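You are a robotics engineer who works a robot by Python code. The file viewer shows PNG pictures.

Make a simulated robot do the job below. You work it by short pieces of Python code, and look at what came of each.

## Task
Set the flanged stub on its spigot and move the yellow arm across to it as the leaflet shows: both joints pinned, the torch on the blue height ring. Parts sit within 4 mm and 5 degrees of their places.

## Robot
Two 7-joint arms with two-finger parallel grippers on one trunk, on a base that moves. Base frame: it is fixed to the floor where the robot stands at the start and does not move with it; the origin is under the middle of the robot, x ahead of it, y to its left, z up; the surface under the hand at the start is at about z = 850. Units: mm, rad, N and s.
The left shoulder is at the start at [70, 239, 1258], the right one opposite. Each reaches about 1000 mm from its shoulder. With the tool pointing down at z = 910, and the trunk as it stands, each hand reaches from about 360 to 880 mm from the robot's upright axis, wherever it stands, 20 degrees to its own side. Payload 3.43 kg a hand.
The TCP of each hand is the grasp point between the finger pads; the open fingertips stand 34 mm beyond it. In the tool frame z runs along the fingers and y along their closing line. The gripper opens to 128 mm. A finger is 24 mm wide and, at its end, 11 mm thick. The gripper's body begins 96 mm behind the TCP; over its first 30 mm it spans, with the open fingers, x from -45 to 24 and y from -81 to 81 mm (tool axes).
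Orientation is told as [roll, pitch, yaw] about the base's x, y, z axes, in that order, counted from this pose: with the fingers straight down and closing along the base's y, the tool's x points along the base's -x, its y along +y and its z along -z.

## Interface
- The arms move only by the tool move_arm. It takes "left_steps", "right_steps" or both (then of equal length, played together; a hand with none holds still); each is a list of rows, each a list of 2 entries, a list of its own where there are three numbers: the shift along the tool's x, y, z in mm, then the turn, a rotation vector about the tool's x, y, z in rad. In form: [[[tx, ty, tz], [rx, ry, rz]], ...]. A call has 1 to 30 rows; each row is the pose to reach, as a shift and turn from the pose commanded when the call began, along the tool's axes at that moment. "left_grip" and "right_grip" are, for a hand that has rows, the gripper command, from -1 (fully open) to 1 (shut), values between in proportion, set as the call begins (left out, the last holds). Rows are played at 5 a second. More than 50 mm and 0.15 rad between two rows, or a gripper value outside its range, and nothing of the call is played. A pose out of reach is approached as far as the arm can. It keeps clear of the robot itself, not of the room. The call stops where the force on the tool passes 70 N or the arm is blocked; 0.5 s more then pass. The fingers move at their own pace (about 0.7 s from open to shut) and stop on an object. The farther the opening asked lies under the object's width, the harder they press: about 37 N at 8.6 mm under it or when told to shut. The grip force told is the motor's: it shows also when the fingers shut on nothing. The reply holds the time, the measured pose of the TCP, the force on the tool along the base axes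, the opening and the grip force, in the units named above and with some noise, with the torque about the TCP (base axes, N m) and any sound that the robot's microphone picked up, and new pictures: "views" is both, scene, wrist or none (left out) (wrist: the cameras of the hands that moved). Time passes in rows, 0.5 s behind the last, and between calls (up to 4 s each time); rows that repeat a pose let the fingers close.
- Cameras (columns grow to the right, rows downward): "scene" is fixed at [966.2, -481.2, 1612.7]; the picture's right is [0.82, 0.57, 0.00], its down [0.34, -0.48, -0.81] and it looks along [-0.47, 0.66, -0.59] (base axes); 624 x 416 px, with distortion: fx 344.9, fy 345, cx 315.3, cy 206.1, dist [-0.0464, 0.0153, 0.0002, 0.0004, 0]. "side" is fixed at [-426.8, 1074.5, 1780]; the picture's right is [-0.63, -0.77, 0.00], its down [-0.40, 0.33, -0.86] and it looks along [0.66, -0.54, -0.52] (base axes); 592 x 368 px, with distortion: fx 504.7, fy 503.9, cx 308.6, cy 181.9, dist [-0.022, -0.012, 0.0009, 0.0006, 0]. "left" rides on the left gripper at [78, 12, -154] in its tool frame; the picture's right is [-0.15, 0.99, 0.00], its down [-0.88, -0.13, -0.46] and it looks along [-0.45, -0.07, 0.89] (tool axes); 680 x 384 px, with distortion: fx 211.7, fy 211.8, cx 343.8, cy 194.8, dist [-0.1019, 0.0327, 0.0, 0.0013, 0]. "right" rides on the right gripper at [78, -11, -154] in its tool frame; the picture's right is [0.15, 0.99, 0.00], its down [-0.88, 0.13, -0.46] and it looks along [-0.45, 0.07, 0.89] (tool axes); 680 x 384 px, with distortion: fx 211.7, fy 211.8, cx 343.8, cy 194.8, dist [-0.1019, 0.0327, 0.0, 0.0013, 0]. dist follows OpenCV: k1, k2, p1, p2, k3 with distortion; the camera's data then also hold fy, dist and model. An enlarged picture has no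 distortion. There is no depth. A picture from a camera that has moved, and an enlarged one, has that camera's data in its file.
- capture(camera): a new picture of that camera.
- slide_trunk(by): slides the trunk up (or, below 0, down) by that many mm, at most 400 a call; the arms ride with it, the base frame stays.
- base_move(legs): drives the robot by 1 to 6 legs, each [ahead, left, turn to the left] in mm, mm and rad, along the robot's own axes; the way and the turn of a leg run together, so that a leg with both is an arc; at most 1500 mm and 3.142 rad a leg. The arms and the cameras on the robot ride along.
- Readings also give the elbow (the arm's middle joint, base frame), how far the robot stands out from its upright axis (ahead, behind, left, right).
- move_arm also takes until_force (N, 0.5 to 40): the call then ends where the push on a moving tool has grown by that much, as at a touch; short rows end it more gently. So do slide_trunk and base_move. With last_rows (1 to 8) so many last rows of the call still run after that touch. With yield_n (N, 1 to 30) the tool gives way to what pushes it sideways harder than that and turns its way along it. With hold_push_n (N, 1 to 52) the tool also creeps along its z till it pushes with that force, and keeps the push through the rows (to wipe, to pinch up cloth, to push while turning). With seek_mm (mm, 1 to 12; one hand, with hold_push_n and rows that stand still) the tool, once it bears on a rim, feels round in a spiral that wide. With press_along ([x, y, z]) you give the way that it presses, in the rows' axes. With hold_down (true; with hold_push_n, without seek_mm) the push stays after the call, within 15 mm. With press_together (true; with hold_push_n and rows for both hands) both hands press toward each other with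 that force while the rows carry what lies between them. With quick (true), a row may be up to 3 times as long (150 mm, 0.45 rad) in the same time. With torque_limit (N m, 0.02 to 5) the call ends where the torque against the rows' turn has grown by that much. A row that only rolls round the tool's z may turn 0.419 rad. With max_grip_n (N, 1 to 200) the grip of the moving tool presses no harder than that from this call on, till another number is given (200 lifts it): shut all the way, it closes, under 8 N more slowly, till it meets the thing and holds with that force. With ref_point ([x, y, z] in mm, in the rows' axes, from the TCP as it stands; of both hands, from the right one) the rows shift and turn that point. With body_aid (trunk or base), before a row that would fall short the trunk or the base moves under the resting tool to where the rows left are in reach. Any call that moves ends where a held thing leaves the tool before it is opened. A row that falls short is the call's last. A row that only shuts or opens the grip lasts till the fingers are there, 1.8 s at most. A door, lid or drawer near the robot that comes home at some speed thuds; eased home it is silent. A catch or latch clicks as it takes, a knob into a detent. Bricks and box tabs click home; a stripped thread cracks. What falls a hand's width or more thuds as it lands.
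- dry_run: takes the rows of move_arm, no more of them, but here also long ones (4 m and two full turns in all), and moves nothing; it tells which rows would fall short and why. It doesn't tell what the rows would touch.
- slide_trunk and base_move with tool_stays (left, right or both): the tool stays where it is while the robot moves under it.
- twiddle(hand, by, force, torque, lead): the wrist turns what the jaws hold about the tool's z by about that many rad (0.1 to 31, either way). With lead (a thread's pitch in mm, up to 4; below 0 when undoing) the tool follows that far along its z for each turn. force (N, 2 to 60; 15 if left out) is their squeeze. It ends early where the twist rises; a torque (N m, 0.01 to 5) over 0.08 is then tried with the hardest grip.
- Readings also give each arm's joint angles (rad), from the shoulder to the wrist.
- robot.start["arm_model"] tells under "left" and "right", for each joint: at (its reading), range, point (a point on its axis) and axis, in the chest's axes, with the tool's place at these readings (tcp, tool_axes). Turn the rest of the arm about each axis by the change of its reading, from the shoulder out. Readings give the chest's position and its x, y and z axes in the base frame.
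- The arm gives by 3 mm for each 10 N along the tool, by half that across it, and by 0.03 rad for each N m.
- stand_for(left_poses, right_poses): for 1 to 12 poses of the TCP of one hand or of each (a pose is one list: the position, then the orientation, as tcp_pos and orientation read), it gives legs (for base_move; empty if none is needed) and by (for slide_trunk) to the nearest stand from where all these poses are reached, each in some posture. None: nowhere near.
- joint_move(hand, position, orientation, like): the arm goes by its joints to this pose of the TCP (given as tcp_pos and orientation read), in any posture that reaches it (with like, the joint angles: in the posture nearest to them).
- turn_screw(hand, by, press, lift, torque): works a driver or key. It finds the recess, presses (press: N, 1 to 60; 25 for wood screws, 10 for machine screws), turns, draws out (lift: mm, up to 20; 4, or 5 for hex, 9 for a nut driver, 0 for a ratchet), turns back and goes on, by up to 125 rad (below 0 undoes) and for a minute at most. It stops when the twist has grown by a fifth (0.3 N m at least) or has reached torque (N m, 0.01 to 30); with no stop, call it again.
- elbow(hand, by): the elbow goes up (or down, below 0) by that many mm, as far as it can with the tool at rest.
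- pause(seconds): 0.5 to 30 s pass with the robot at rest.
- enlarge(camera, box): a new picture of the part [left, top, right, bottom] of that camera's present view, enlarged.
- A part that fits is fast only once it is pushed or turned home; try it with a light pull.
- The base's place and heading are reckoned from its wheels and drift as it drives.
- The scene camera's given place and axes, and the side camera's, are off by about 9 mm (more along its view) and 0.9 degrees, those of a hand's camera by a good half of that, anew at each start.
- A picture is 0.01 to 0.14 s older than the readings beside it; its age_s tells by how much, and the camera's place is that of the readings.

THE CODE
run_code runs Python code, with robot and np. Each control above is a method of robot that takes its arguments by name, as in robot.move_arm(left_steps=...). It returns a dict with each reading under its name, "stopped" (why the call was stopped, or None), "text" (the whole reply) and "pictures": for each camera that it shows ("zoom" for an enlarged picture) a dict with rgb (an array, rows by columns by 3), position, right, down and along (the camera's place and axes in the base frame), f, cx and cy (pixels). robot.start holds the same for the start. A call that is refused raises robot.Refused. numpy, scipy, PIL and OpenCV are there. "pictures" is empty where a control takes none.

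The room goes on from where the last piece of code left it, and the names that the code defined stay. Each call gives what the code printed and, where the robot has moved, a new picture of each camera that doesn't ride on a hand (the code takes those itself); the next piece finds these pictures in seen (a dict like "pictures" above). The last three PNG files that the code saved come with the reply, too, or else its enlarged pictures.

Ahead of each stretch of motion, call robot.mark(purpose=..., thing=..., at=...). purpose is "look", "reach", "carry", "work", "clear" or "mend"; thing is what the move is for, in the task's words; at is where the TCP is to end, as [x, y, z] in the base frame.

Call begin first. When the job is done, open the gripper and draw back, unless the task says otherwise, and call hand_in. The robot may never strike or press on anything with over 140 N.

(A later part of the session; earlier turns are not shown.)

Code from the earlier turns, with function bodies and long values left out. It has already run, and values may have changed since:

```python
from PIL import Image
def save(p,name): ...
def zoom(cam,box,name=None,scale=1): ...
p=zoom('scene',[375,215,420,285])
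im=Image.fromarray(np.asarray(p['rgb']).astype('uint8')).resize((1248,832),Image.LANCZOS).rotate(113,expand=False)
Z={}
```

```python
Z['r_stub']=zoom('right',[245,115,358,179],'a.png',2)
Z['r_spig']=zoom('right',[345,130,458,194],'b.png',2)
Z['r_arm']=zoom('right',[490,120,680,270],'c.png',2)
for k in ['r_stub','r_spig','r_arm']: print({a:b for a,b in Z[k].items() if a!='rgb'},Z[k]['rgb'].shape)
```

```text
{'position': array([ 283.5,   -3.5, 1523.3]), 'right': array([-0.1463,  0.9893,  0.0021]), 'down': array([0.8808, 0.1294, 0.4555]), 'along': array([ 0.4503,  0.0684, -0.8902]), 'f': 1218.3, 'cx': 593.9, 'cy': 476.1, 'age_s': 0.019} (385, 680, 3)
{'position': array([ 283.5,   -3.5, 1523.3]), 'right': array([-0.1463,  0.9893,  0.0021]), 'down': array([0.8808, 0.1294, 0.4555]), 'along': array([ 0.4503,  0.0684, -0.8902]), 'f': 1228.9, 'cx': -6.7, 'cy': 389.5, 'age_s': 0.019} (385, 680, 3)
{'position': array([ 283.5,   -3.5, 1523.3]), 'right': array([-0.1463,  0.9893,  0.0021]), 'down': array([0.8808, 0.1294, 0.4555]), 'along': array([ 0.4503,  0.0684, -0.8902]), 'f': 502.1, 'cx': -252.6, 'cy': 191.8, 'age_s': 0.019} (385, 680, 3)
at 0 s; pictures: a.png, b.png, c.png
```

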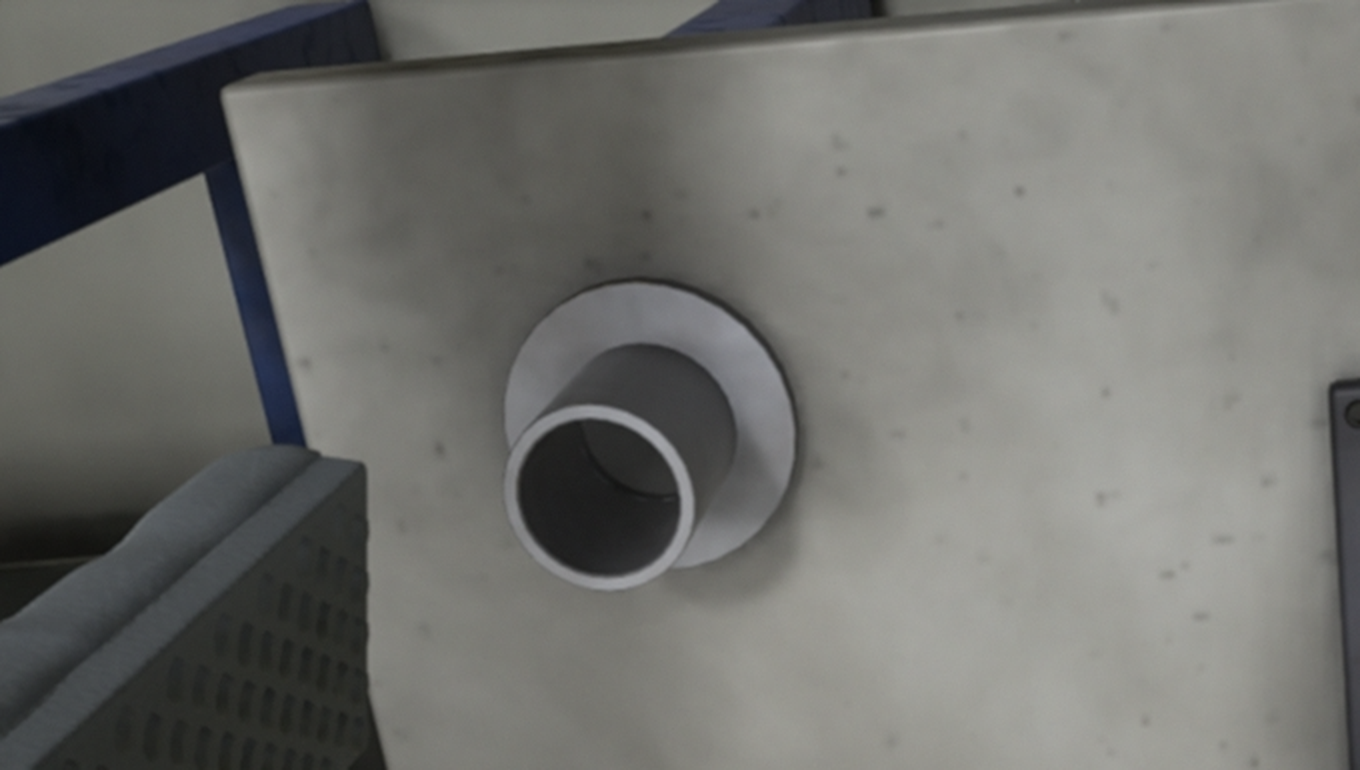

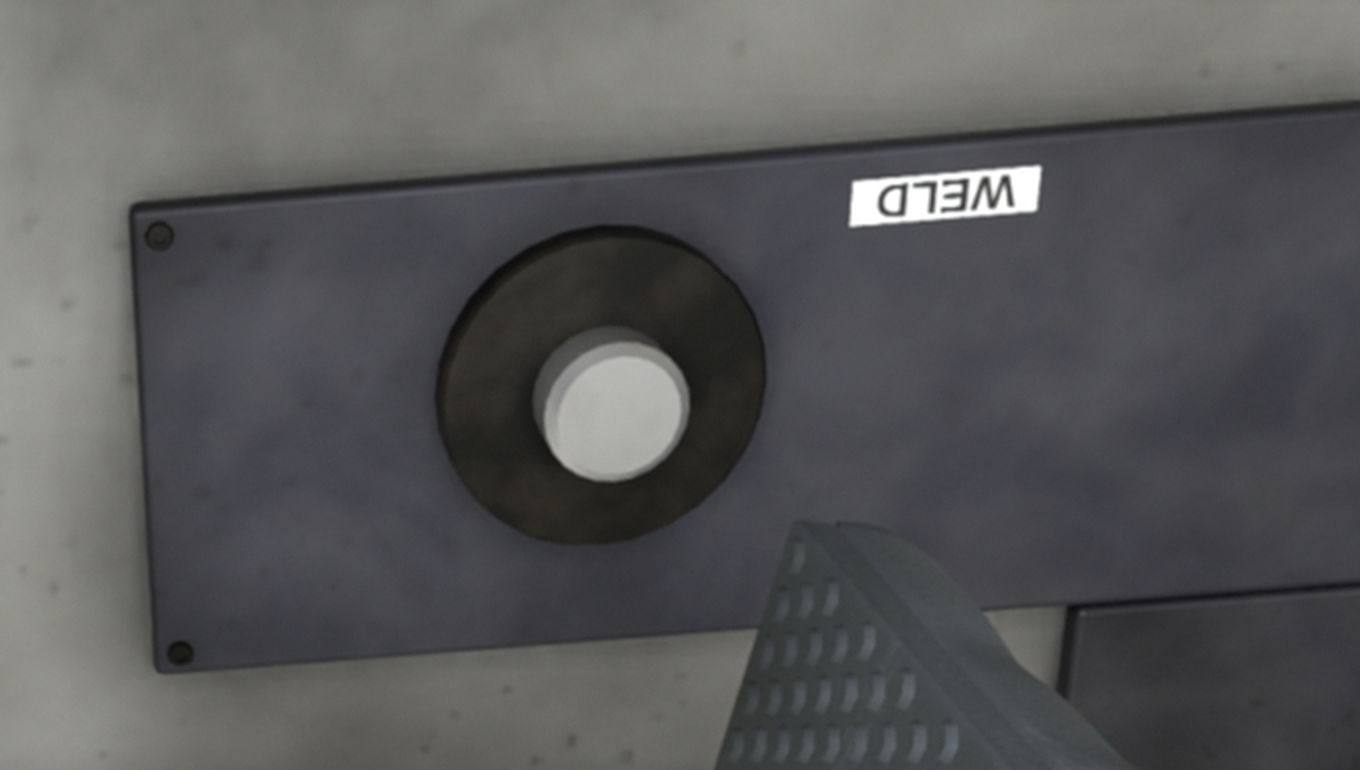

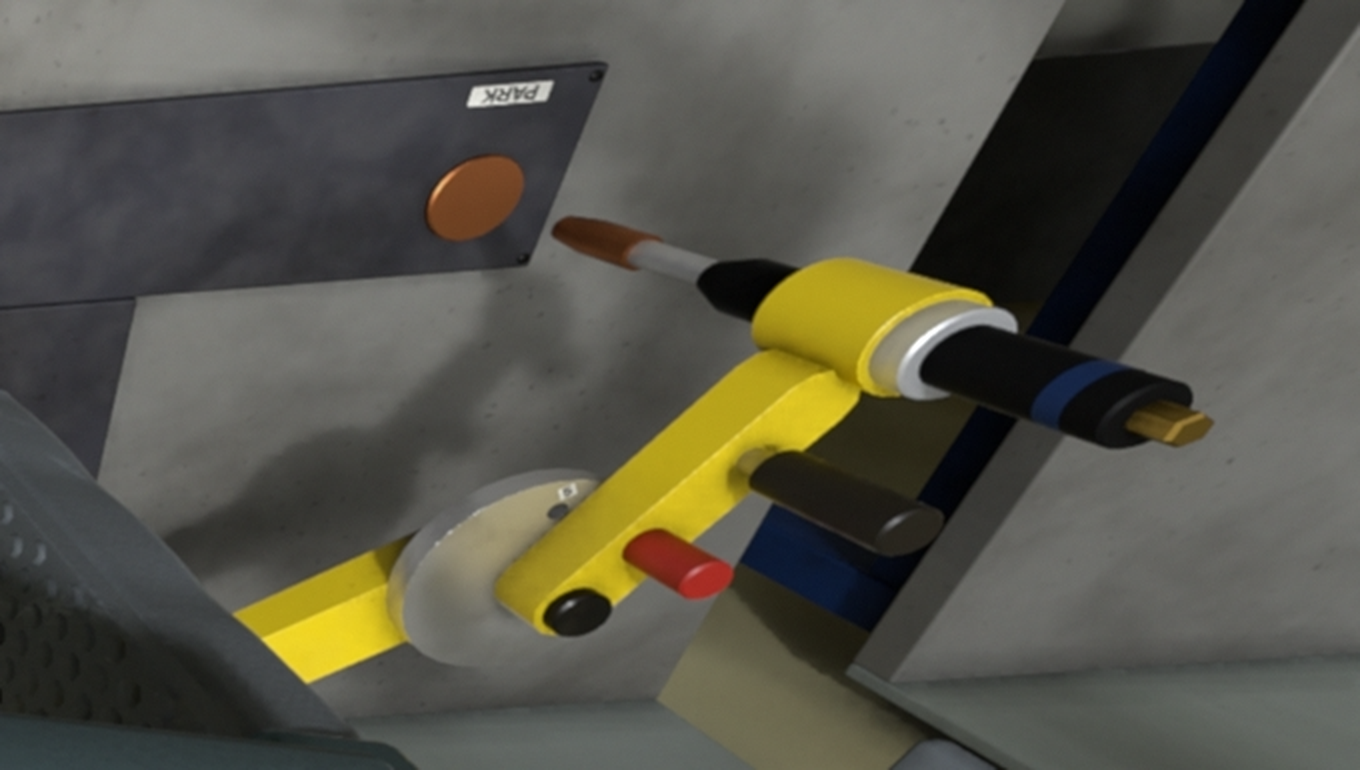

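```python
Z['sc_arm']=zoom('scene',[340,90,450,210])
Z['sc_fore']=zoom('scene',[340,92,400,165])
Z['sc_leaf']=zoom('scene',[305,165,435,335])
Z['sd_arm']=zoom('side',[160,155,270,255])
Z['sd_torch']=zoom('side',[175,195,265,335])
Z['sd_leaf']=zoom('side',[240,100,380,230])
Z['sd_spig']=zoom('side',[315,160,455,258],'a.png',2)
Z['sc_spig']=zoom('scene',[265,208,369,278],'b.png',2)
Z['l_spig']=zoom('left',[100,90,270,186],'c.png',2)
```

```text
at 0 s; pictures: a.png, b.png, c.png
```

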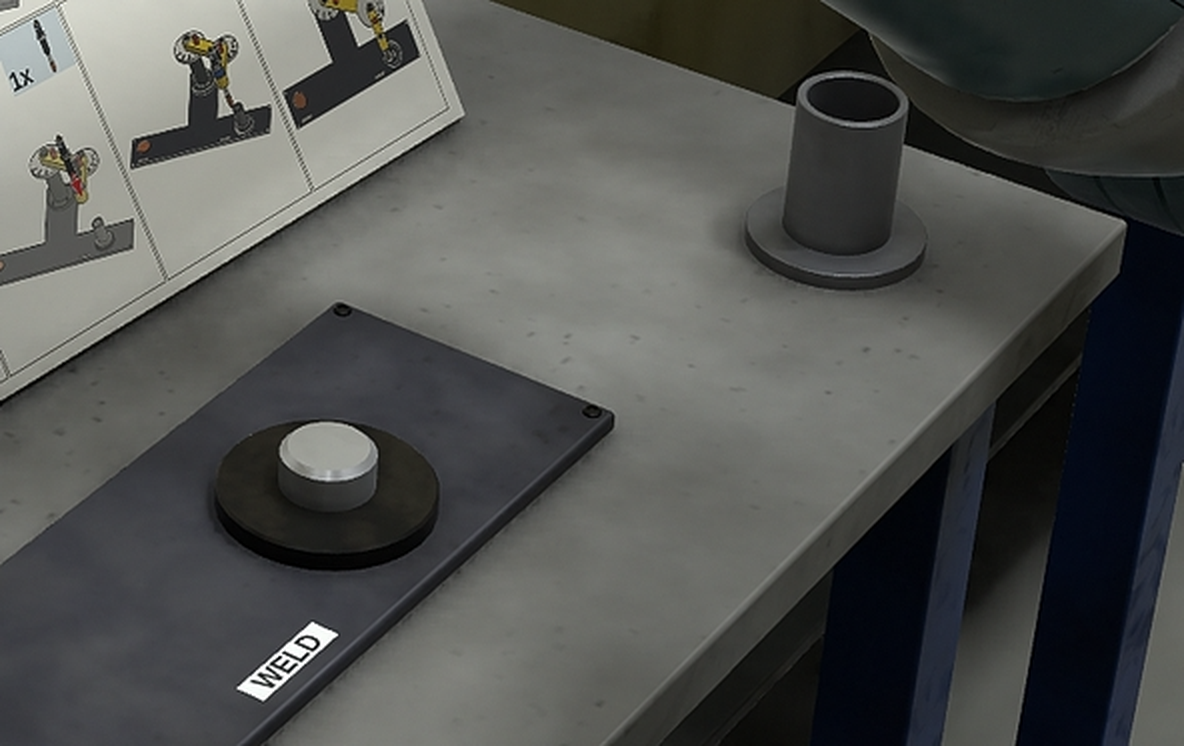

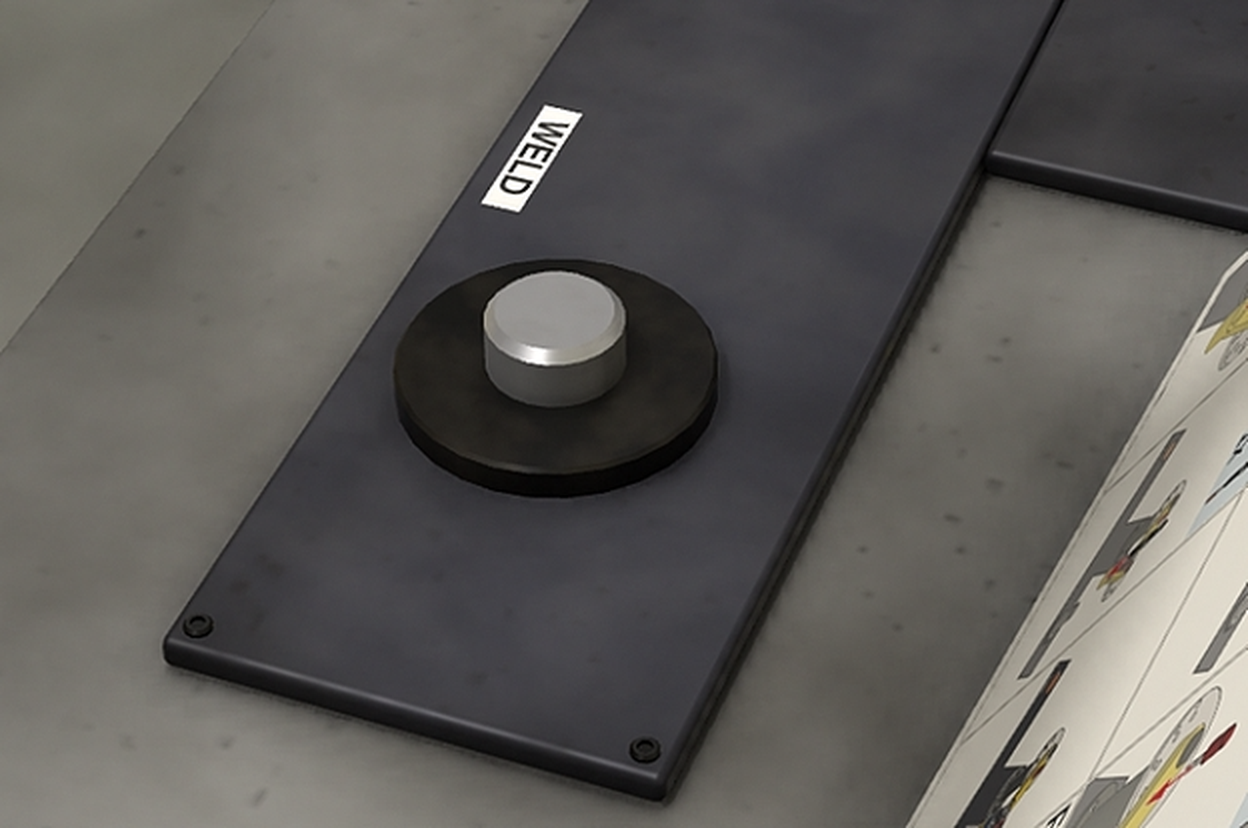

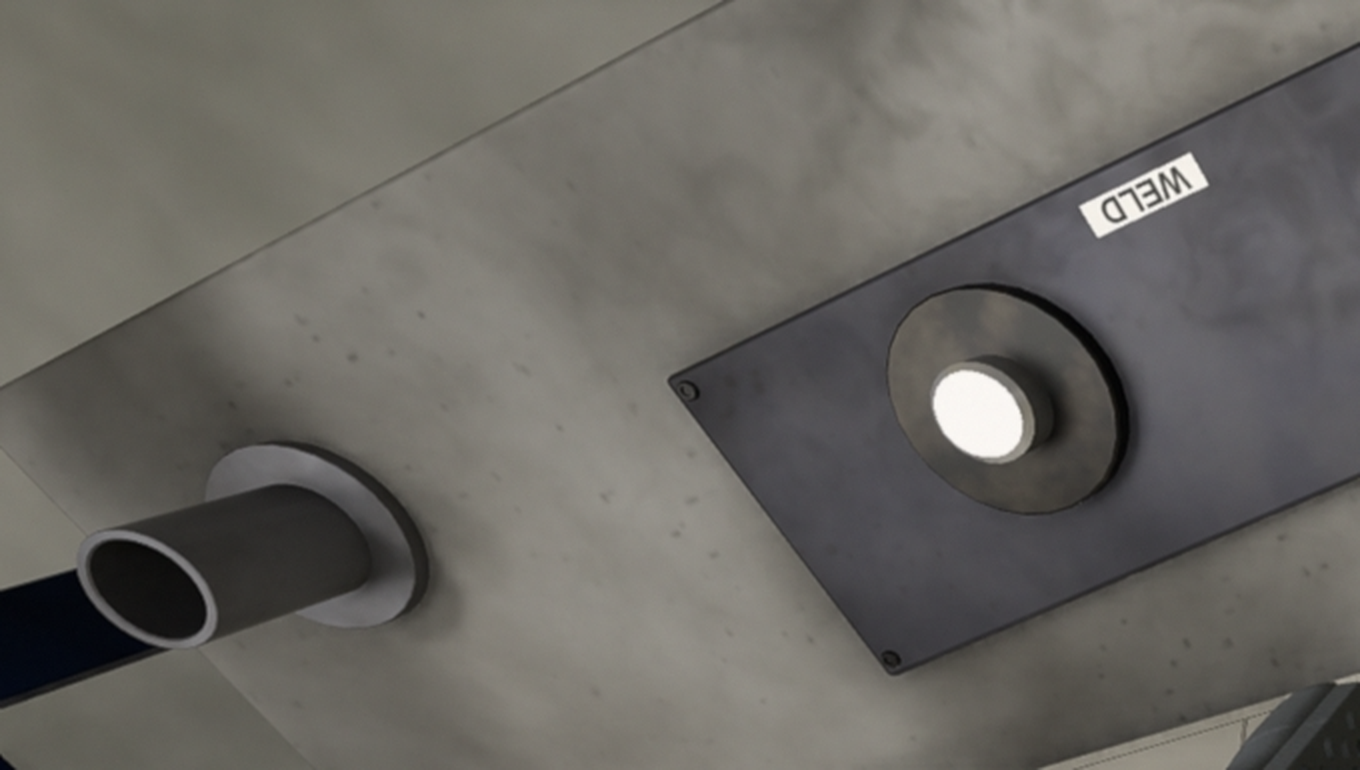

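```python
Z['sd_park']=zoom('side',[180,295,280,357],'a.png',2)
Z['sc_lf0']=zoom('scene',[320,10,440,90],'b.png',2)
Z['sc_rf0']=zoom('scene',[130,10,310,130],'c.png',2)
```

```text
at 0 s; pictures: a.png, b.png, c.png
```

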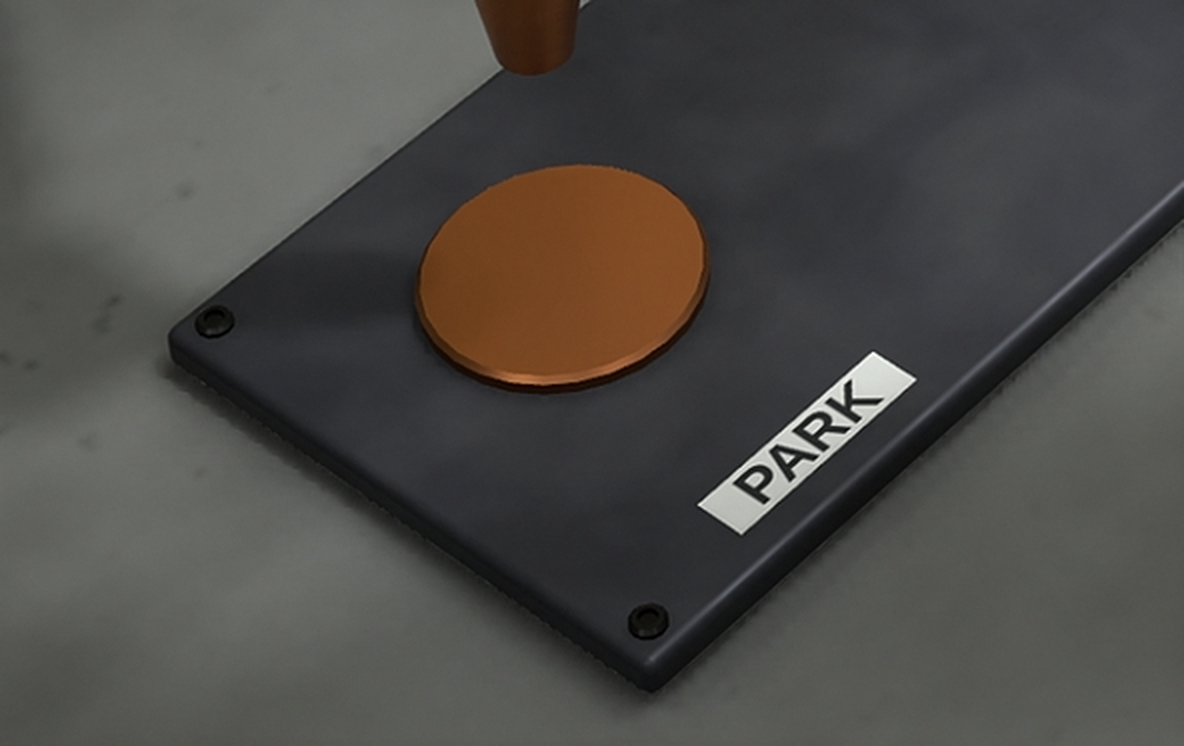

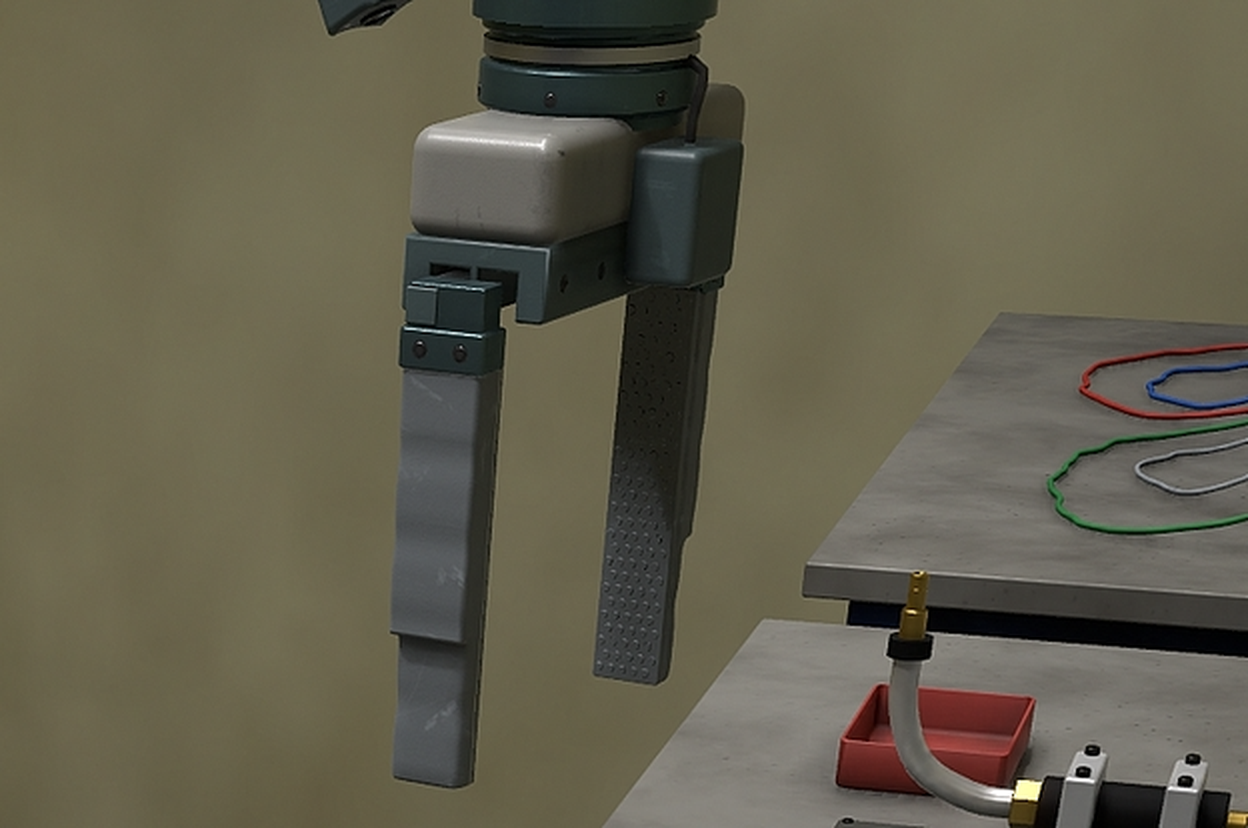

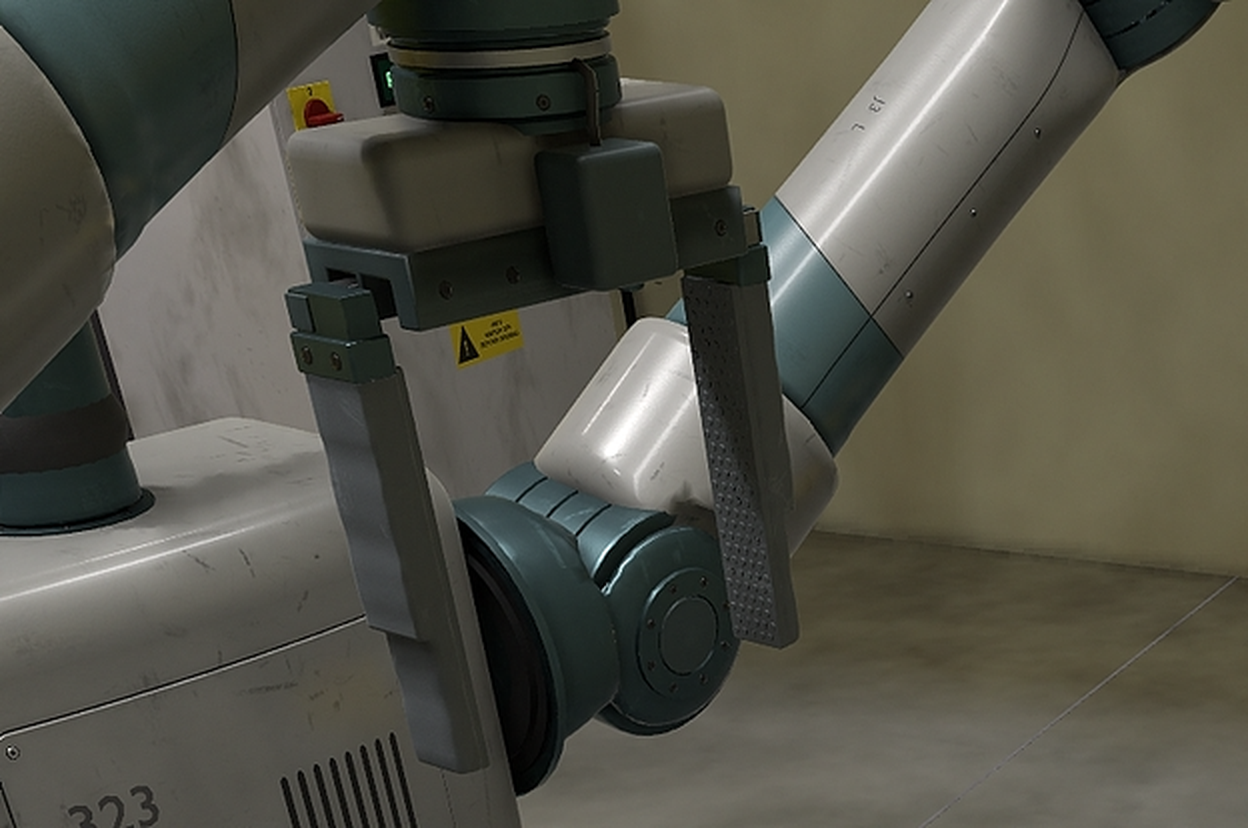

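```python
Z['l_f0']=zoom('left',[240,130,450,250],'a.png',2)
Z['r_f0']=zoom('right',[235,130,445,250],'b.png',2)
Z['sd_lf0']=zoom('side',[185,85,290,150])
Z['sd_rf0']=zoom('side',[395,25,495,87])
a=np.vstack([Z['sd_lf0']['rgb'],Z['sd_rf0']['rgb']]).astype('uint8'); Image.fromarray(a).resize((a.shape[1]*2,a.shape[0]*2),Image.LANCZOS).save('c.png'); print(Z['sd_lf0']['rgb'].shape)
r=robot.capture(camera='left'); print(r.keys())
```

```text
(373, 592, 3)
dict_keys(['stopped', 'text', 'taken', 'pictures'])
at 0 s; pictures: a.png, b.png, c.png
```

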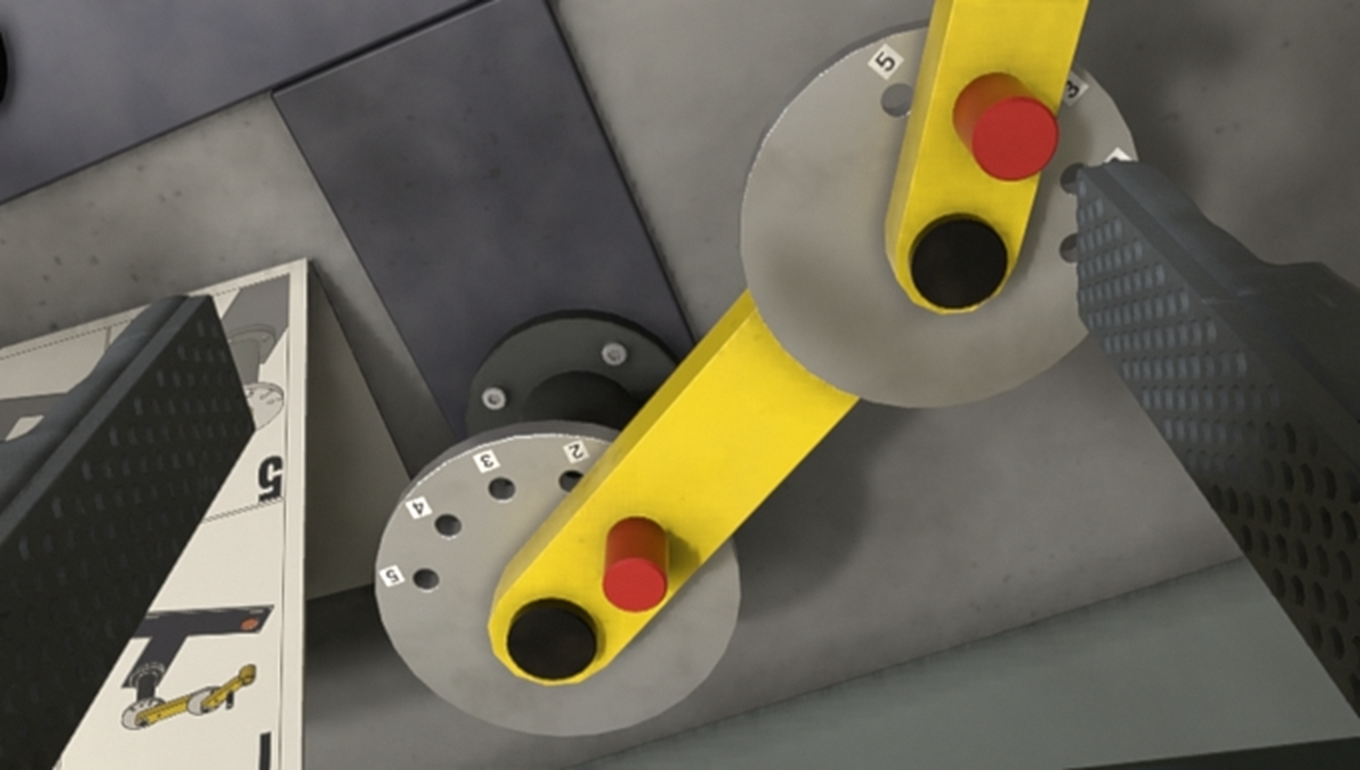

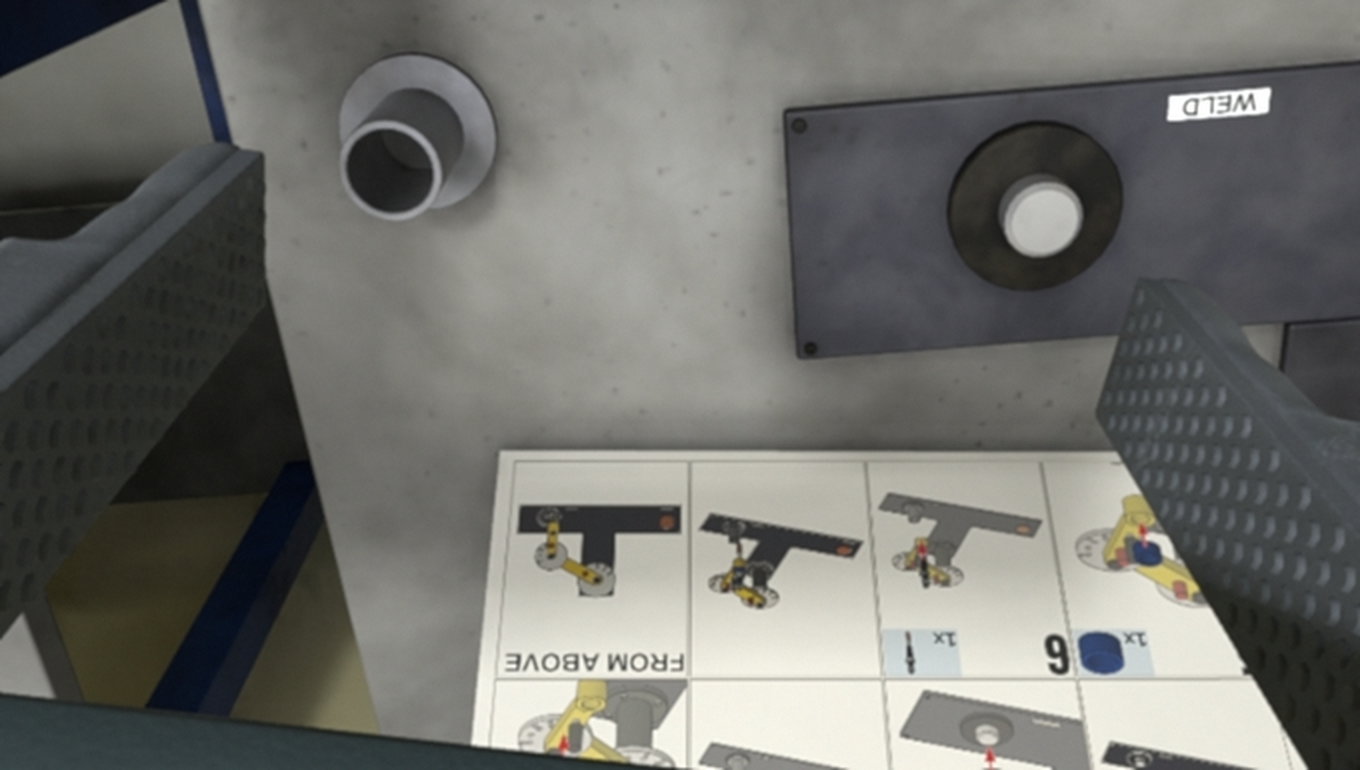

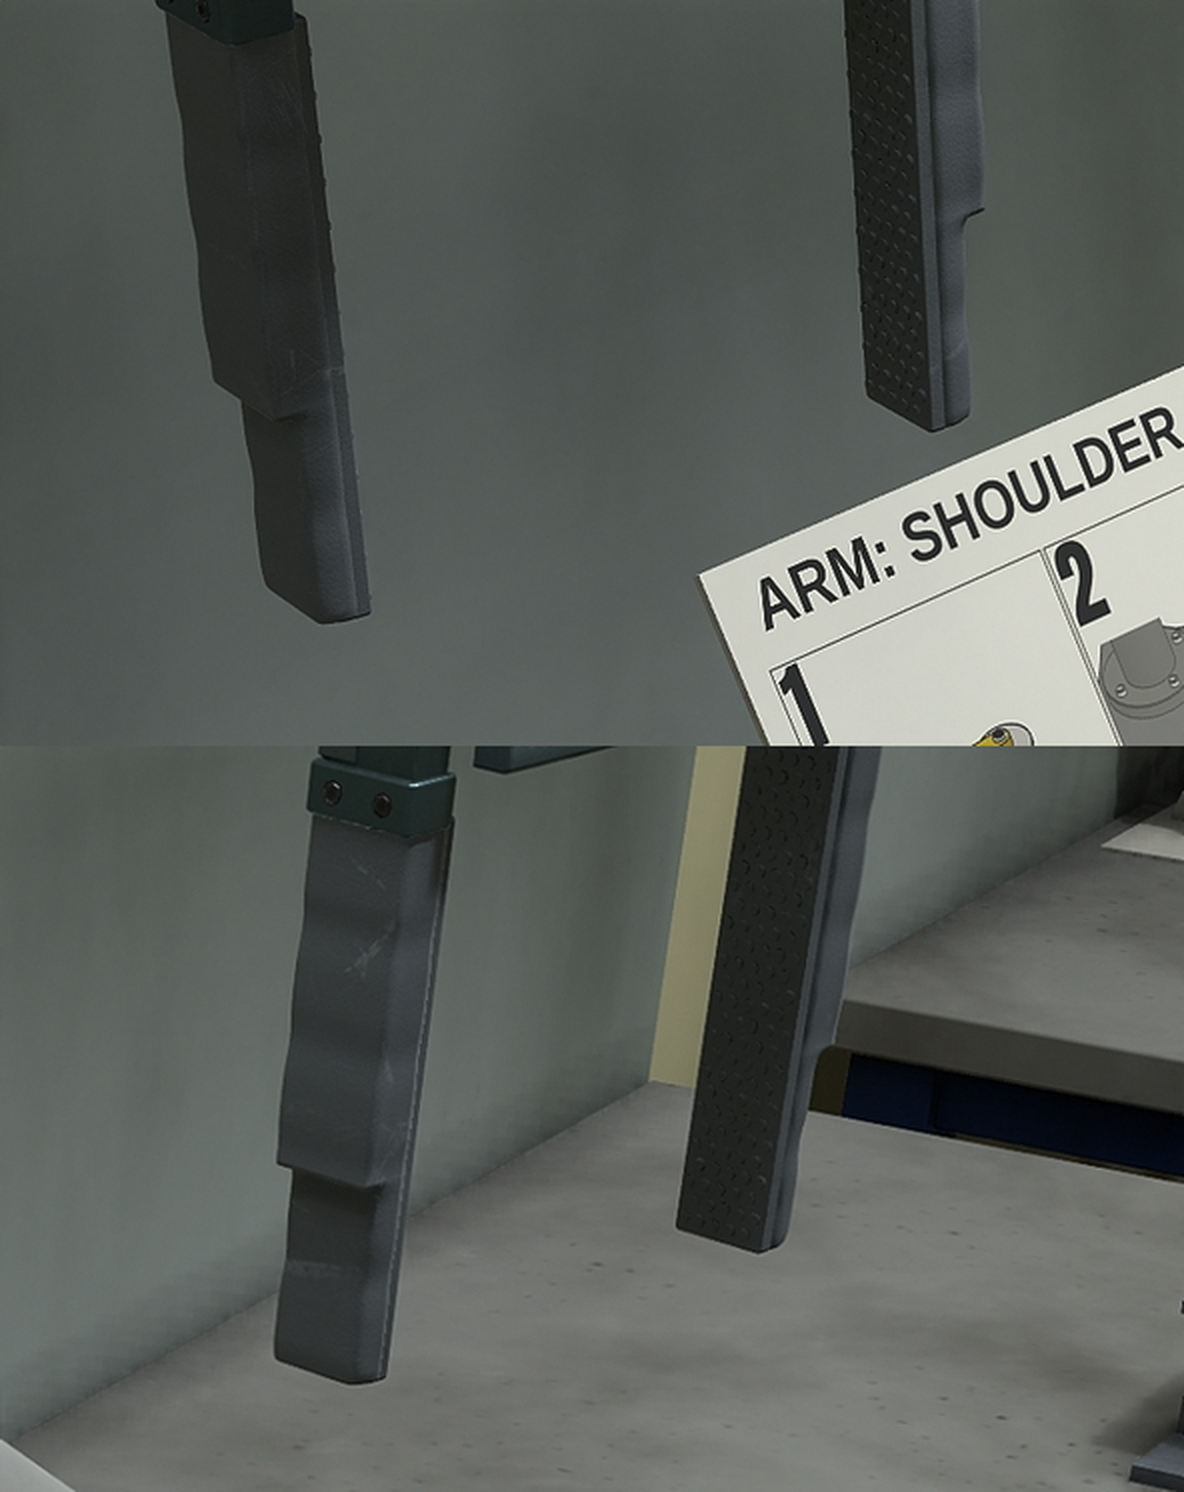

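```python
from scipy.spatial.transform import Rotation as Rot
from scipy.optimize import least_squares
np.set_printoptions(precision=2,suppress=True,linewidth=160)
R0=np.diag([-1.,1,-1])
def Rtool(o): return Rot.from_euler('xyz',o).as_matrix()@R0
CAMOF=lambda k:{'sc':'scene','sd':'side','l':'left','r':'right'}[k.split('_')[0]]
OBS={
's_wn':dict(sd_spig=(592,410),sc_spig=(198,624),l_spig=(687,390),r_spig=(159,236)),
's_wf':dict(sd_spig=(342,309),sc_spig=(645,748),l_spig=(890,659),r_spig=(180,653)),
's_pn':dict(sd_park=(648,617),sc_arm=(282,505),l_fore=(599,19),r_arm=(597,76)),
's_pf':dict(sd_park=(214,317),sc_arm=(467,537),r_arm=(524,259)),
'spig':dict(sd_spig=(328,447),sc_spig=(555,310),l_spig=(977,414),r_spig=(618,418)),
'stub':dict(sd_spig=(852,99),sc_stub=(566,294),l_spig=(147,588),r_stub=(599,497)),
'Wf':dict(sd_spig=(237,688),sc_spig=(582,113),l_spig=(1209,183),r_spig=(1037,211)),
'Wn':dict(sd_spig=(263,701),sc_spig=(545,105),l_spig=(1191,152),r_spig=(1041,165)),
'Dn':dict(sd_spig=(339,634),sc_spig=(481,204),l_spig=(1079,207),r_spig=(852,181)),
'Df':dict(sd_spig=(312,622),sc_spig=(520,212),l_spig=(1098,238),r_spig=(849,227)),
'Pf':dict(sd_park=(697,505),l_fore=(505,134),r_arm=(547,102),sc_arm=(290,527)),
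'Pn':dict(sd_park=(741,534),l_fore=(491,77),r_arm=(554,80),sc_arm=(271,524)),
'Kn':dict(sd_park=(917,379),l_fore=(290,173),r_arm=(473,86),sc_arm=(247,561)),
'Kf':dict(sd_park=(873,351),l_fore=(306,229),r_arm=(467,108),sc_arm=(266,564)),
'pad':dict(sd_park=(563,270),r_arm=(476,197),sc_arm=(374,558)),
'shcap':dict(l_sh=(624,557),sd_arm=(683,98),sc_arm=(795,573)),
'shpin':dict(l_sh=(768,455),sd_arm=(636,120),sc_arm=(756,475)),
'elcap':dict(l_elb=(623,550),sc_fore=(938,467),r_arm=(581,613)),
'elpin':dict(l_elb=(689,402),sc_fore=(836,357),r_arm=(707,580)),
'handle':dict(l_elb=(808,155),sc_fore=(711,206),r_arm=(911,532),sd_arm=(539,345)),
'hex':dict(l_fore=(997,285),sc_fore=(554,64),r_arm=(1191,428),sd_arm=(586,398)),
'h5':dict(l_sh=(404,445),sd_arm=(826,145),sc_arm=(707,675)),
'h4':dict(l_sh=(443,352),sd_arm=(828,183),sc_arm=(670,646)),
'h3':dict(l_sh=(537,289),sd_arm=(791,218),sc_arm=(664,613)),
'h2':dict(l_sh=(659,275),sd_arm=(726,242),sc_arm=(689,589)),
'e5':dict(l_elb=(549,356),sc_fore=(785,542),r_arm=(559,511)),
'e1':dict(sd_arm=(360,438),sc_fore=(1017,523),l_elb=(759,531)),
'e2':dict(sd_arm=(392,472),l_elb=(761,449)),
'b1':dict(l_sh=(733,54),sd_arm=(719,546)),
'b2':dict(l_sh=(523,132),sd_arm=(836,469)),
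'tip':dict(sd_torch=(619,553),sc_fore=(508,745),r_arm=(560,229)),
'lfTL':dict(sd_lf0=(699,574),sc_arm=(833,586)),
'lfBL':dict(sd_arm=(1112,534),l_f0=(306,259)),
'lfBR':dict(sd_spig=(465,115),r_f0=(499,451),sc_leaf=(346,783)),
}
# fingertip corners: (view, hand, state, sx, sy, pixel)
ST={0:robot.start}
FO=[('l_f0','left',0,1,-1,(211,295)),('l_f0','left',0,-1,-1,(255,430)),('l_f0','left',0,1,1,(1079,167)),('l_f0','left',0,-1,1,(1079,318)),
('r_f0','right',0,1,-1,(264,152)),('r_f0','right',0,-1,-1,(268,302)),('r_f0','right',0,1,1,(1139,279)),('r_f0','right',0,-1,1,(1096,416)),
('sd_lf0','left',0,1,-1,(931,432)),('sd_lf0','left',0,-1,-1,(867,397)),('sd_lf0','left',0,1,1,(371,613)),
('sd_rf0','right',0,1,-1,(761,507)),('sd_rf0','right',0,-1,-1,(676,483)),('sd_rf0','right',0,1,1,(388,633)),
('sc_lf0','left',0,1,1,(593,677)),('sc_lf0','left',0,-1,1,(657,685)),('sc_lf0','left',0,-1,-1,(475,782)),
('sc_rf0','right',0,1,1,(735,637)),('sc_rf0','right',0,-1,1,(781,648)),('sc_rf0','right',0,-1,-1,(490,766))]
CAMS=['scene','side','left','right']
CORR={c:np.zeros(6) for c in CAMS}
def campose(p,cam,corr=None):
    c=(CORR if corr is None else corr)[cam]
    if '_R' not in p:
        M=np.array([p['right'],p['down'],p['along']]).T; u,_,vt=np.linalg.svd(M); p['_R']=u@vt
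    R=p['_R']
    return np.array(p['position'])+R@c[:3], R@Rot.from_rotvec(c[3:]).as_matrix()
def proj(k,X,corr=None):
    p=Z[k]; t,R=campose(p,CAMOF(k),corr); q=(np.asarray(X,float)-t)@R
    return 2*np.stack([p['cx']+p['f']*q[...,0]/q[...,2],p['cy']+p['f']*q[...,1]/q[...,2]],-1)
def ray(k,uv,corr=None):
    p=Z[k]; t,R=campose(p,CAMOF(k),corr); d=R@np.array([(uv[0]/2-p['cx'])/p['f'],(uv[1]/2-p['cy'])/p['f'],1]); return t,d/np.linalg.norm(d)
def onz(k,uv,z):
    t,d=ray(k,uv); return t+d*(z-t[2])/d[2]
def tri(o):
    A=np.zeros((3,3));b=np.zeros(3)
    for k,uv in o.items():
        t,d=ray(k,uv); M=np.eye(3)-np.outer(d,d); A+=M;b+=M@t
    return np.linalg.solve(A,b)
SAMEZ=[['s_wn','s_wf','s_pn','s_pf'],['Wf','Wn','Dn','Df','Pf','Pn','Kn','Kf'],['h2','h3','h4','h5'],['e1','e2','e5']]
def BA(verbose=True):
    global CORR,P
    names=list(OBS); X0=np.array([tri(OBS[n]) for n in names])
    def unpack(x):
        return {c:x[6*i:6*i+6]*np.array([1,1,1,.001,.001,.001]) for i,c in enumerate(CAMS)},x[24:27],dict(zip(names,x[27:].reshape(-1,3)))
    def res(x,lab=None):
        corr,fg,PP=unpack(x); r=[]
        for n in names:
            for k,uv in OBS[n].items():
                e=proj(k,PP[n],corr)-uv; r+=list(e/1.5)
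                if lab is not None: lab.append((n,k,e))
        for k,h,s,sx,sy,uv in FO:
            st=ST[s]; X=np.array(st[h+'_tcp_pos'])+Rtool(st[h+'_orientation'])@np.array([sx*(12+fg[0]),sy*(st[h+'_opening']/2+fg[1]),34+fg[2]])
            e=proj(k,X,corr)-uv; r+=list(e/3)
            if lab is not None: lab.append((h+str((sx,sy)),k,e))
        for g in SAMEZ:
            z=np.array([PP[n][2] for n in g]); r+=list((z-z.mean())/0.2)
        r+=list((PP['hex']-PP['pad'])[:2]/1.5)
        for c in CAMS:
            s=1 if c in('scene','side') else .55
            r+=list(corr[c]/(s*np.array([6,6,9,.01,.01,.01])))
        r+=list(fg/np.array([1,.5,.7]))
        return np.array(r)
    x0=np.concatenate([np.concatenate([CORR[c]*np.array([1,1,1,1e3,1e3,1e3]) for c in CAMS]),np.zeros(3),X0.ravel()])
    s=least_squares(res,x0,loss='soft_l1',f_scale=1.5)
    CORR,fg,P=unpack(s.x); lab=[]; res(s.x,lab)
    if verbose:
        for c in CAMS: print(c,CORR[c][:3],np.degrees(CORR[c][3:]))
        print('fg',fg,'rms',np.sqrt(np.mean([e@e for _,_,e in lab])))
        for n,k,e in lab:
            if np.linalg.norm(e)>3: print('  big',n,k,e)
        for n in names: print(n,P[n])
BA()
```

```text
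scene [ 5.82  5.64 -2.34] [ 0.17 -0.08  0.8 ]
side [-5.82  1.33  9.76] [-0.35 -0.55 -0.09]
left [3.66 0.7  4.05] [-0.41 -0.02  0.19]
right [1.44 5.31 6.29] [ 0.28  0.36 -0.03]
fg [-0.29  0.75 -0.15] rms 1.0878941969083937
  big lfBR sc_leaf [-2.98  1.25]
  big right(-1, -1) r_f0 [-3.02  0.91]
s_wn [449.99  75.11 861.47]
s_wf [570.37 103.64 861.48]
s_pn [297.62 720.23 861.48]
s_pf [418.42 748.71 861.46]
spig [473.35 203.03 888.24]
stub [ 483.5  -116.26  924.43]
Wf [408.13 308.65 860.46]
Wn [396.46 305.77 860.4 ]
Dn [408.19 256.72 860.38]
Df [420.09 259.72 860.43]
Pf [316.16 697.84 860.42]
Pn [304.51 694.99 860.42]
Kn [315.96 646.16 860.36]
Kf [327.77 649.02 860.39]
pad [383.05 687.86 863.53]
shcap [ 705.74  476.46 1058.53]
shpin [ 668.12  516.28 1080.55]
elcap [ 554.86  636.34 1096.62]
elpin [ 510.85  649.35 1119.94]
handle [ 454.26  666.35 1154.02]
hex [ 382.62  687.88 1181.97]
h5 [ 690.04  423.77 1025.28]
h4 [ 665.92  438.7  1025.23]
h3 [ 652.46  463.86 1025.3 ]
h2 [ 653.11  492.1  1025.27]
e5 [ 510.38  625.41 1064.25]
e1 [ 568.28  680.08 1064.24]
e2 [ 544.41  680.78 1064.21]
b1 [666.13 501.21 879.91]
b2 [681.67 436.31 879.76]
tip [383.68 687.81 924.77]
lfTL [ 750.25  376.05 1115.22]
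lfBL [603.02 354.09 853.79]
lfBR [661.44 -59.12 856.87]
at 0 s; pictures: none, as the robot has not moved
```

```python
def circ(k,pts,z):
    X=np.array([onz(k,p,z)[:2] for p in pts]); A=np.c_[2*X,np.ones(len(X))]; s=np.linalg.lstsq(A,(X**2).sum(1),rcond=None)[0]
    r=np.sqrt(s[2]+s[0]**2+s[1]**2); return s[:2],round(2*r,2),np.round(np.std(np.linalg.norm(X-s[:2],axis=1)),2)
def zat(k,uv,c,r,near=True):
    t,d=ray(k,uv); a=d[:2]@d[:2]; o=t[:2]-c[:2]; b=2*o@d[:2]; cc=o@o-r*r; D=b*b-4*a*cc
    s=(-b+(-1 if near else 1)*np.sqrt(max(D,0)))/(2*a); return round((t+s*d)[2],1)
def rsil(k,uv,c):
    t,d=ray(k,uv); n=np.array([-d[1],d[0]]);n/=np.linalg.norm(n); return round((t[:2]-c[:2])@n,2)
print('stub out',circ('r_stub',[(504,492),(695,503),(590,404),(608,590)],P['stub'][2]))
print('stub in',circ('r_stub',[(517,492),(680,503),(591,418),(607,577)],P['stub'][2]))
print('flange',rsil('sc_stub',(427,520),P['stub']),rsil('sc_stub',(787,470),P['stub']))
print('flange z',zat('sc_stub',(590,642),P['stub'],40),zat('sc_stub',(590,662),P['stub'],40),zat('sd_spig',(835,275),P['stub'],40),zat('sd_spig',(835,289),P['stub'],40))
print('spig',rsil('sc_spig',(484,330),P['spig']),rsil('sc_spig',(627,330),P['spig']),'seat z',zat('sc_spig',(555,406),P['spig'],19.5),rsil('sc_spig',(393,370),P['spig']),zat('sc_spig',(555,496),P['spig'],45))
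print('table',tri(dict(sc_stub=(650,115),r_stub=(1020,190),l_spig=(421,315))),tri(dict(sc_stub=(420,416),r_stub=(647,215),l_spig=(233,405))))
c=P['hex']
print('torch body',rsil('sc_fore',(500,200),c),rsil('sc_fore',(592,200),c),'lower',rsil('sc_fore',(482,470),c),rsil('sc_fore',(570,470),c))
print('collar',rsil('sc_fore',(473,275),c),rsil('sc_fore',(607,275),c),'holder',rsil('sc_fore',(458,340),c),rsil('sc_fore',(615,310),c))
print('body top',zat('sc_fore',(550,117),c,15),'collar top',zat('sc_fore',(541,278),c,15),'collar bot',zat('sc_fore',(538,318),c,22),'holder bot',zat('sc_fore',(528,447),c,26))
print('cone start',zat('sc_fore',(524,512),c,15),'cone end',zat('sc_fore',(520,545),c,8),'nozzle top',zat('sc_fore',(514,640),c,10),'tip',zat('sc_fore',(508,754),c,8))
print('neck',rsil('sc_fore',(497,580),c),rsil('sc_fore',(540,580),c),'nozzle',rsil('sc_fore',(484,660),c),rsil('sc_fore',(544,660),c),'tip',rsil('sc_fore',(486,742),c),rsil('sc_fore',(530,742),c))
c=P['elpin'];print('elpin',rsil('sc_fore',(794,400),c),rsil('sc_fore',(869,400),c),zat('sc_fore',(826,454),c,11))
c=P['shpin'];print('shpin',rsil('sc_arm',(726,505),c),rsil('sc_arm',(778,505),c),zat('sc_arm',(748,539),c,11))
c=P['handle'];print('handle',rsil('sc_fore',(665,280),c),rsil('sc_fore',(744,280),c),zat('sc_fore',(698,368),c,12))
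print('shdisc',circ('l_sh',[(317,470),(952,470),(645,718),(625,194),(400,275),(386,622),(890,620)],1025.3))
print('eldisc',circ('l_elb',[(363,510),(590,720),(420,365),(833,425),(520,290),(420,650),(740,660)],1064.2))
for z in (882,887,892):
    cc=circ('sc_ring',[(478,350),(742,410),(575,266),(645,497),(530,452),(690,318)],z); print('ring',z,cc,circ('sc_ring',[(522,358),(695,408),(588,309),(630,462)],z-1.5))
print('ring bottom',circ('sc_ring',[(453,440),(480,507),(540,558),(610,577),(670,565),(703,532)],852.4))
S=P['shcap'][:2];E=P['elcap'][:2];T=P['hex'][:2]
ang=lambda v:np.degrees(np.arctan2(v[1],v[0]))%360
for n in ['shpin','elcap','h2','h3','h4','h5']: v=P[n][:2]-S; print(n,round(np.linalg.norm(v),2),round(ang(v),2))
for n in ['e5','elpin','handle','hex','e2','e1']: v=P[n][:2]-E; print(n,round(np.linalg.norm(v),2),round(ang(v),2))
def rot2(v,a): a=np.radians(a); return np.array([np.cos(a)*v[0]-np.sin(a)*v[1],np.sin(a)*v[0]+np.cos(a)*v[1]])
E2=S+rot2(E-S,120);T2=E2+rot2(T-E,30);print(E2,T2,P['spig'])
print('wall',onz('sc_ring',(993,50),852.4),onz('sc_ring',(993,800),852.4),onz('l_sh',(1300,567),852.4))
print('leaf TR',onz('sc_leaf',(672,538),1115.2),'base back',onz('sc_leaf',(887,403),853))
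```

```text
stub out (array([ 483.77, -116.  ]), np.float64(47.51), np.float64(0.04))
stub in (array([ 483.82, -116.25]), np.float64(40.58), np.float64(0.06))
flange 38.9 -39.84
flange z 858.2 851.2 858.7 851.4
spig 19.63 -19.53 seat z 870.8 45.06 861.4
table [407.28 -23.7  850.05] [ 428.26 -121.35  850.02]
torch body 15.19 -16.14 lower 15.47 -15.8
collar 22.87 -23.29 holder 26.75 -27.02
body top 1168.8 collar top 1112.8 collar bot 1101.2 holder bot 1055.6
cone start 1026.2 cone end 1010.2 nozzle top 973.5 tip 925.7
neck 7.49 -8.06 nozzle 10.29 -11.7 tip 7.54 -8.81
elpin 11.76 -12.13 1091.0
shpin 11.35 -12.31 1052.1
handle 12.63 -13.2 1102.5
shdisc (array([706.49, 475.93]), np.float64(151.54), np.float64(0.68))
eldisc (array([554.88, 636.08]), np.float64(130.61), np.float64(0.46))
ring 882 (array([959.82,  54.46]), np.float64(49.83), np.float64(0.25)) (array([960.12,  54.57]), np.float64(32.94), np.float64(0.07))
ring 887 (array([959.92,  50.77]), np.float64(49.49), np.float64(0.25)) (array([960.21,  50.89]), np.float64(32.71), np.float64(0.07))
ring 892 (array([960.02,  47.09]), np.float64(49.15), np.float64(0.25)) (array([960.31,  47.2 ]), np.float64(32.49), np.float64(0.07))
ring bottom (array([960.14,  55.39]), np.float64(49.99), np.float64(0.15))
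shpin 54.78 133.38
elcap 219.83 133.34
h2 54.91 163.45
h3 54.75 193.31
h4 54.88 223.48
h5 54.98 253.41
e5 45.8 193.81
elpin 45.89 163.53
handle 104.98 163.39
hex 179.78 163.34
e2 45.65 103.23
e1 45.75 72.94
[642.73 265.85] [467.8  224.37] [473.35 203.03 888.24]
wall [1004.88  203.84  852.4 ] [1046.04   30.89  852.4 ] [895.08 655.31 852.4 ]
leaf TR [ 812.01  -39.45 1115.2 ] base back [791.01 383.15 853.  ]
at 0 s; pictures: none, as the robot has not moved
```

```python
Z['sd_under']=zoom('side',[300,186,592,368],'a.png',2)
Z['sc_under']=zoom('scene',[20,180,374,416],'b.png',2)
Z['r_base']=zoom('right',[200,0,500,170],'c.png',2)
TA=np.radians(13.33)
def uv(X): X=np.asarray(X); return np.array([X[0]*np.cos(TA)+X[1]*np.sin(TA),-X[0]*np.sin(TA)+X[1]*np.cos(TA),*X[2:]])
print('corner',uv(onz('r_stub',(222,90),850)),'far-left corner',uv(onz('sc_arm',(263,326),850)))
for n in ['stub','spig','hex','elpin','e1','shpin','h5','shcap','elcap','lfTL','lfBR']: print(n,uv(P[n]))
```

```text
corner [ 348.1  -321.08  850.  ] far-left corner [351.66 919.36 850.  ]
stub [ 443.67 -224.61  924.43]
spig [507.41  88.42 888.24]
hex [ 530.91  581.13 1181.97]
elpin [ 646.8   514.08 1119.94]
e1 [ 709.76  530.73 1064.24]
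shpin [ 769.15  348.33 1080.55]
h5 [ 769.16  253.25 1025.28]
shcap [ 796.58  300.91 1058.53]
elcap [ 686.62  491.27 1096.62]
lfTL [ 816.74  192.95 1115.22]
lfBR [ 629.99 -210.03  856.87]
at 0 s; pictures: a.png, b.png, c.png
```

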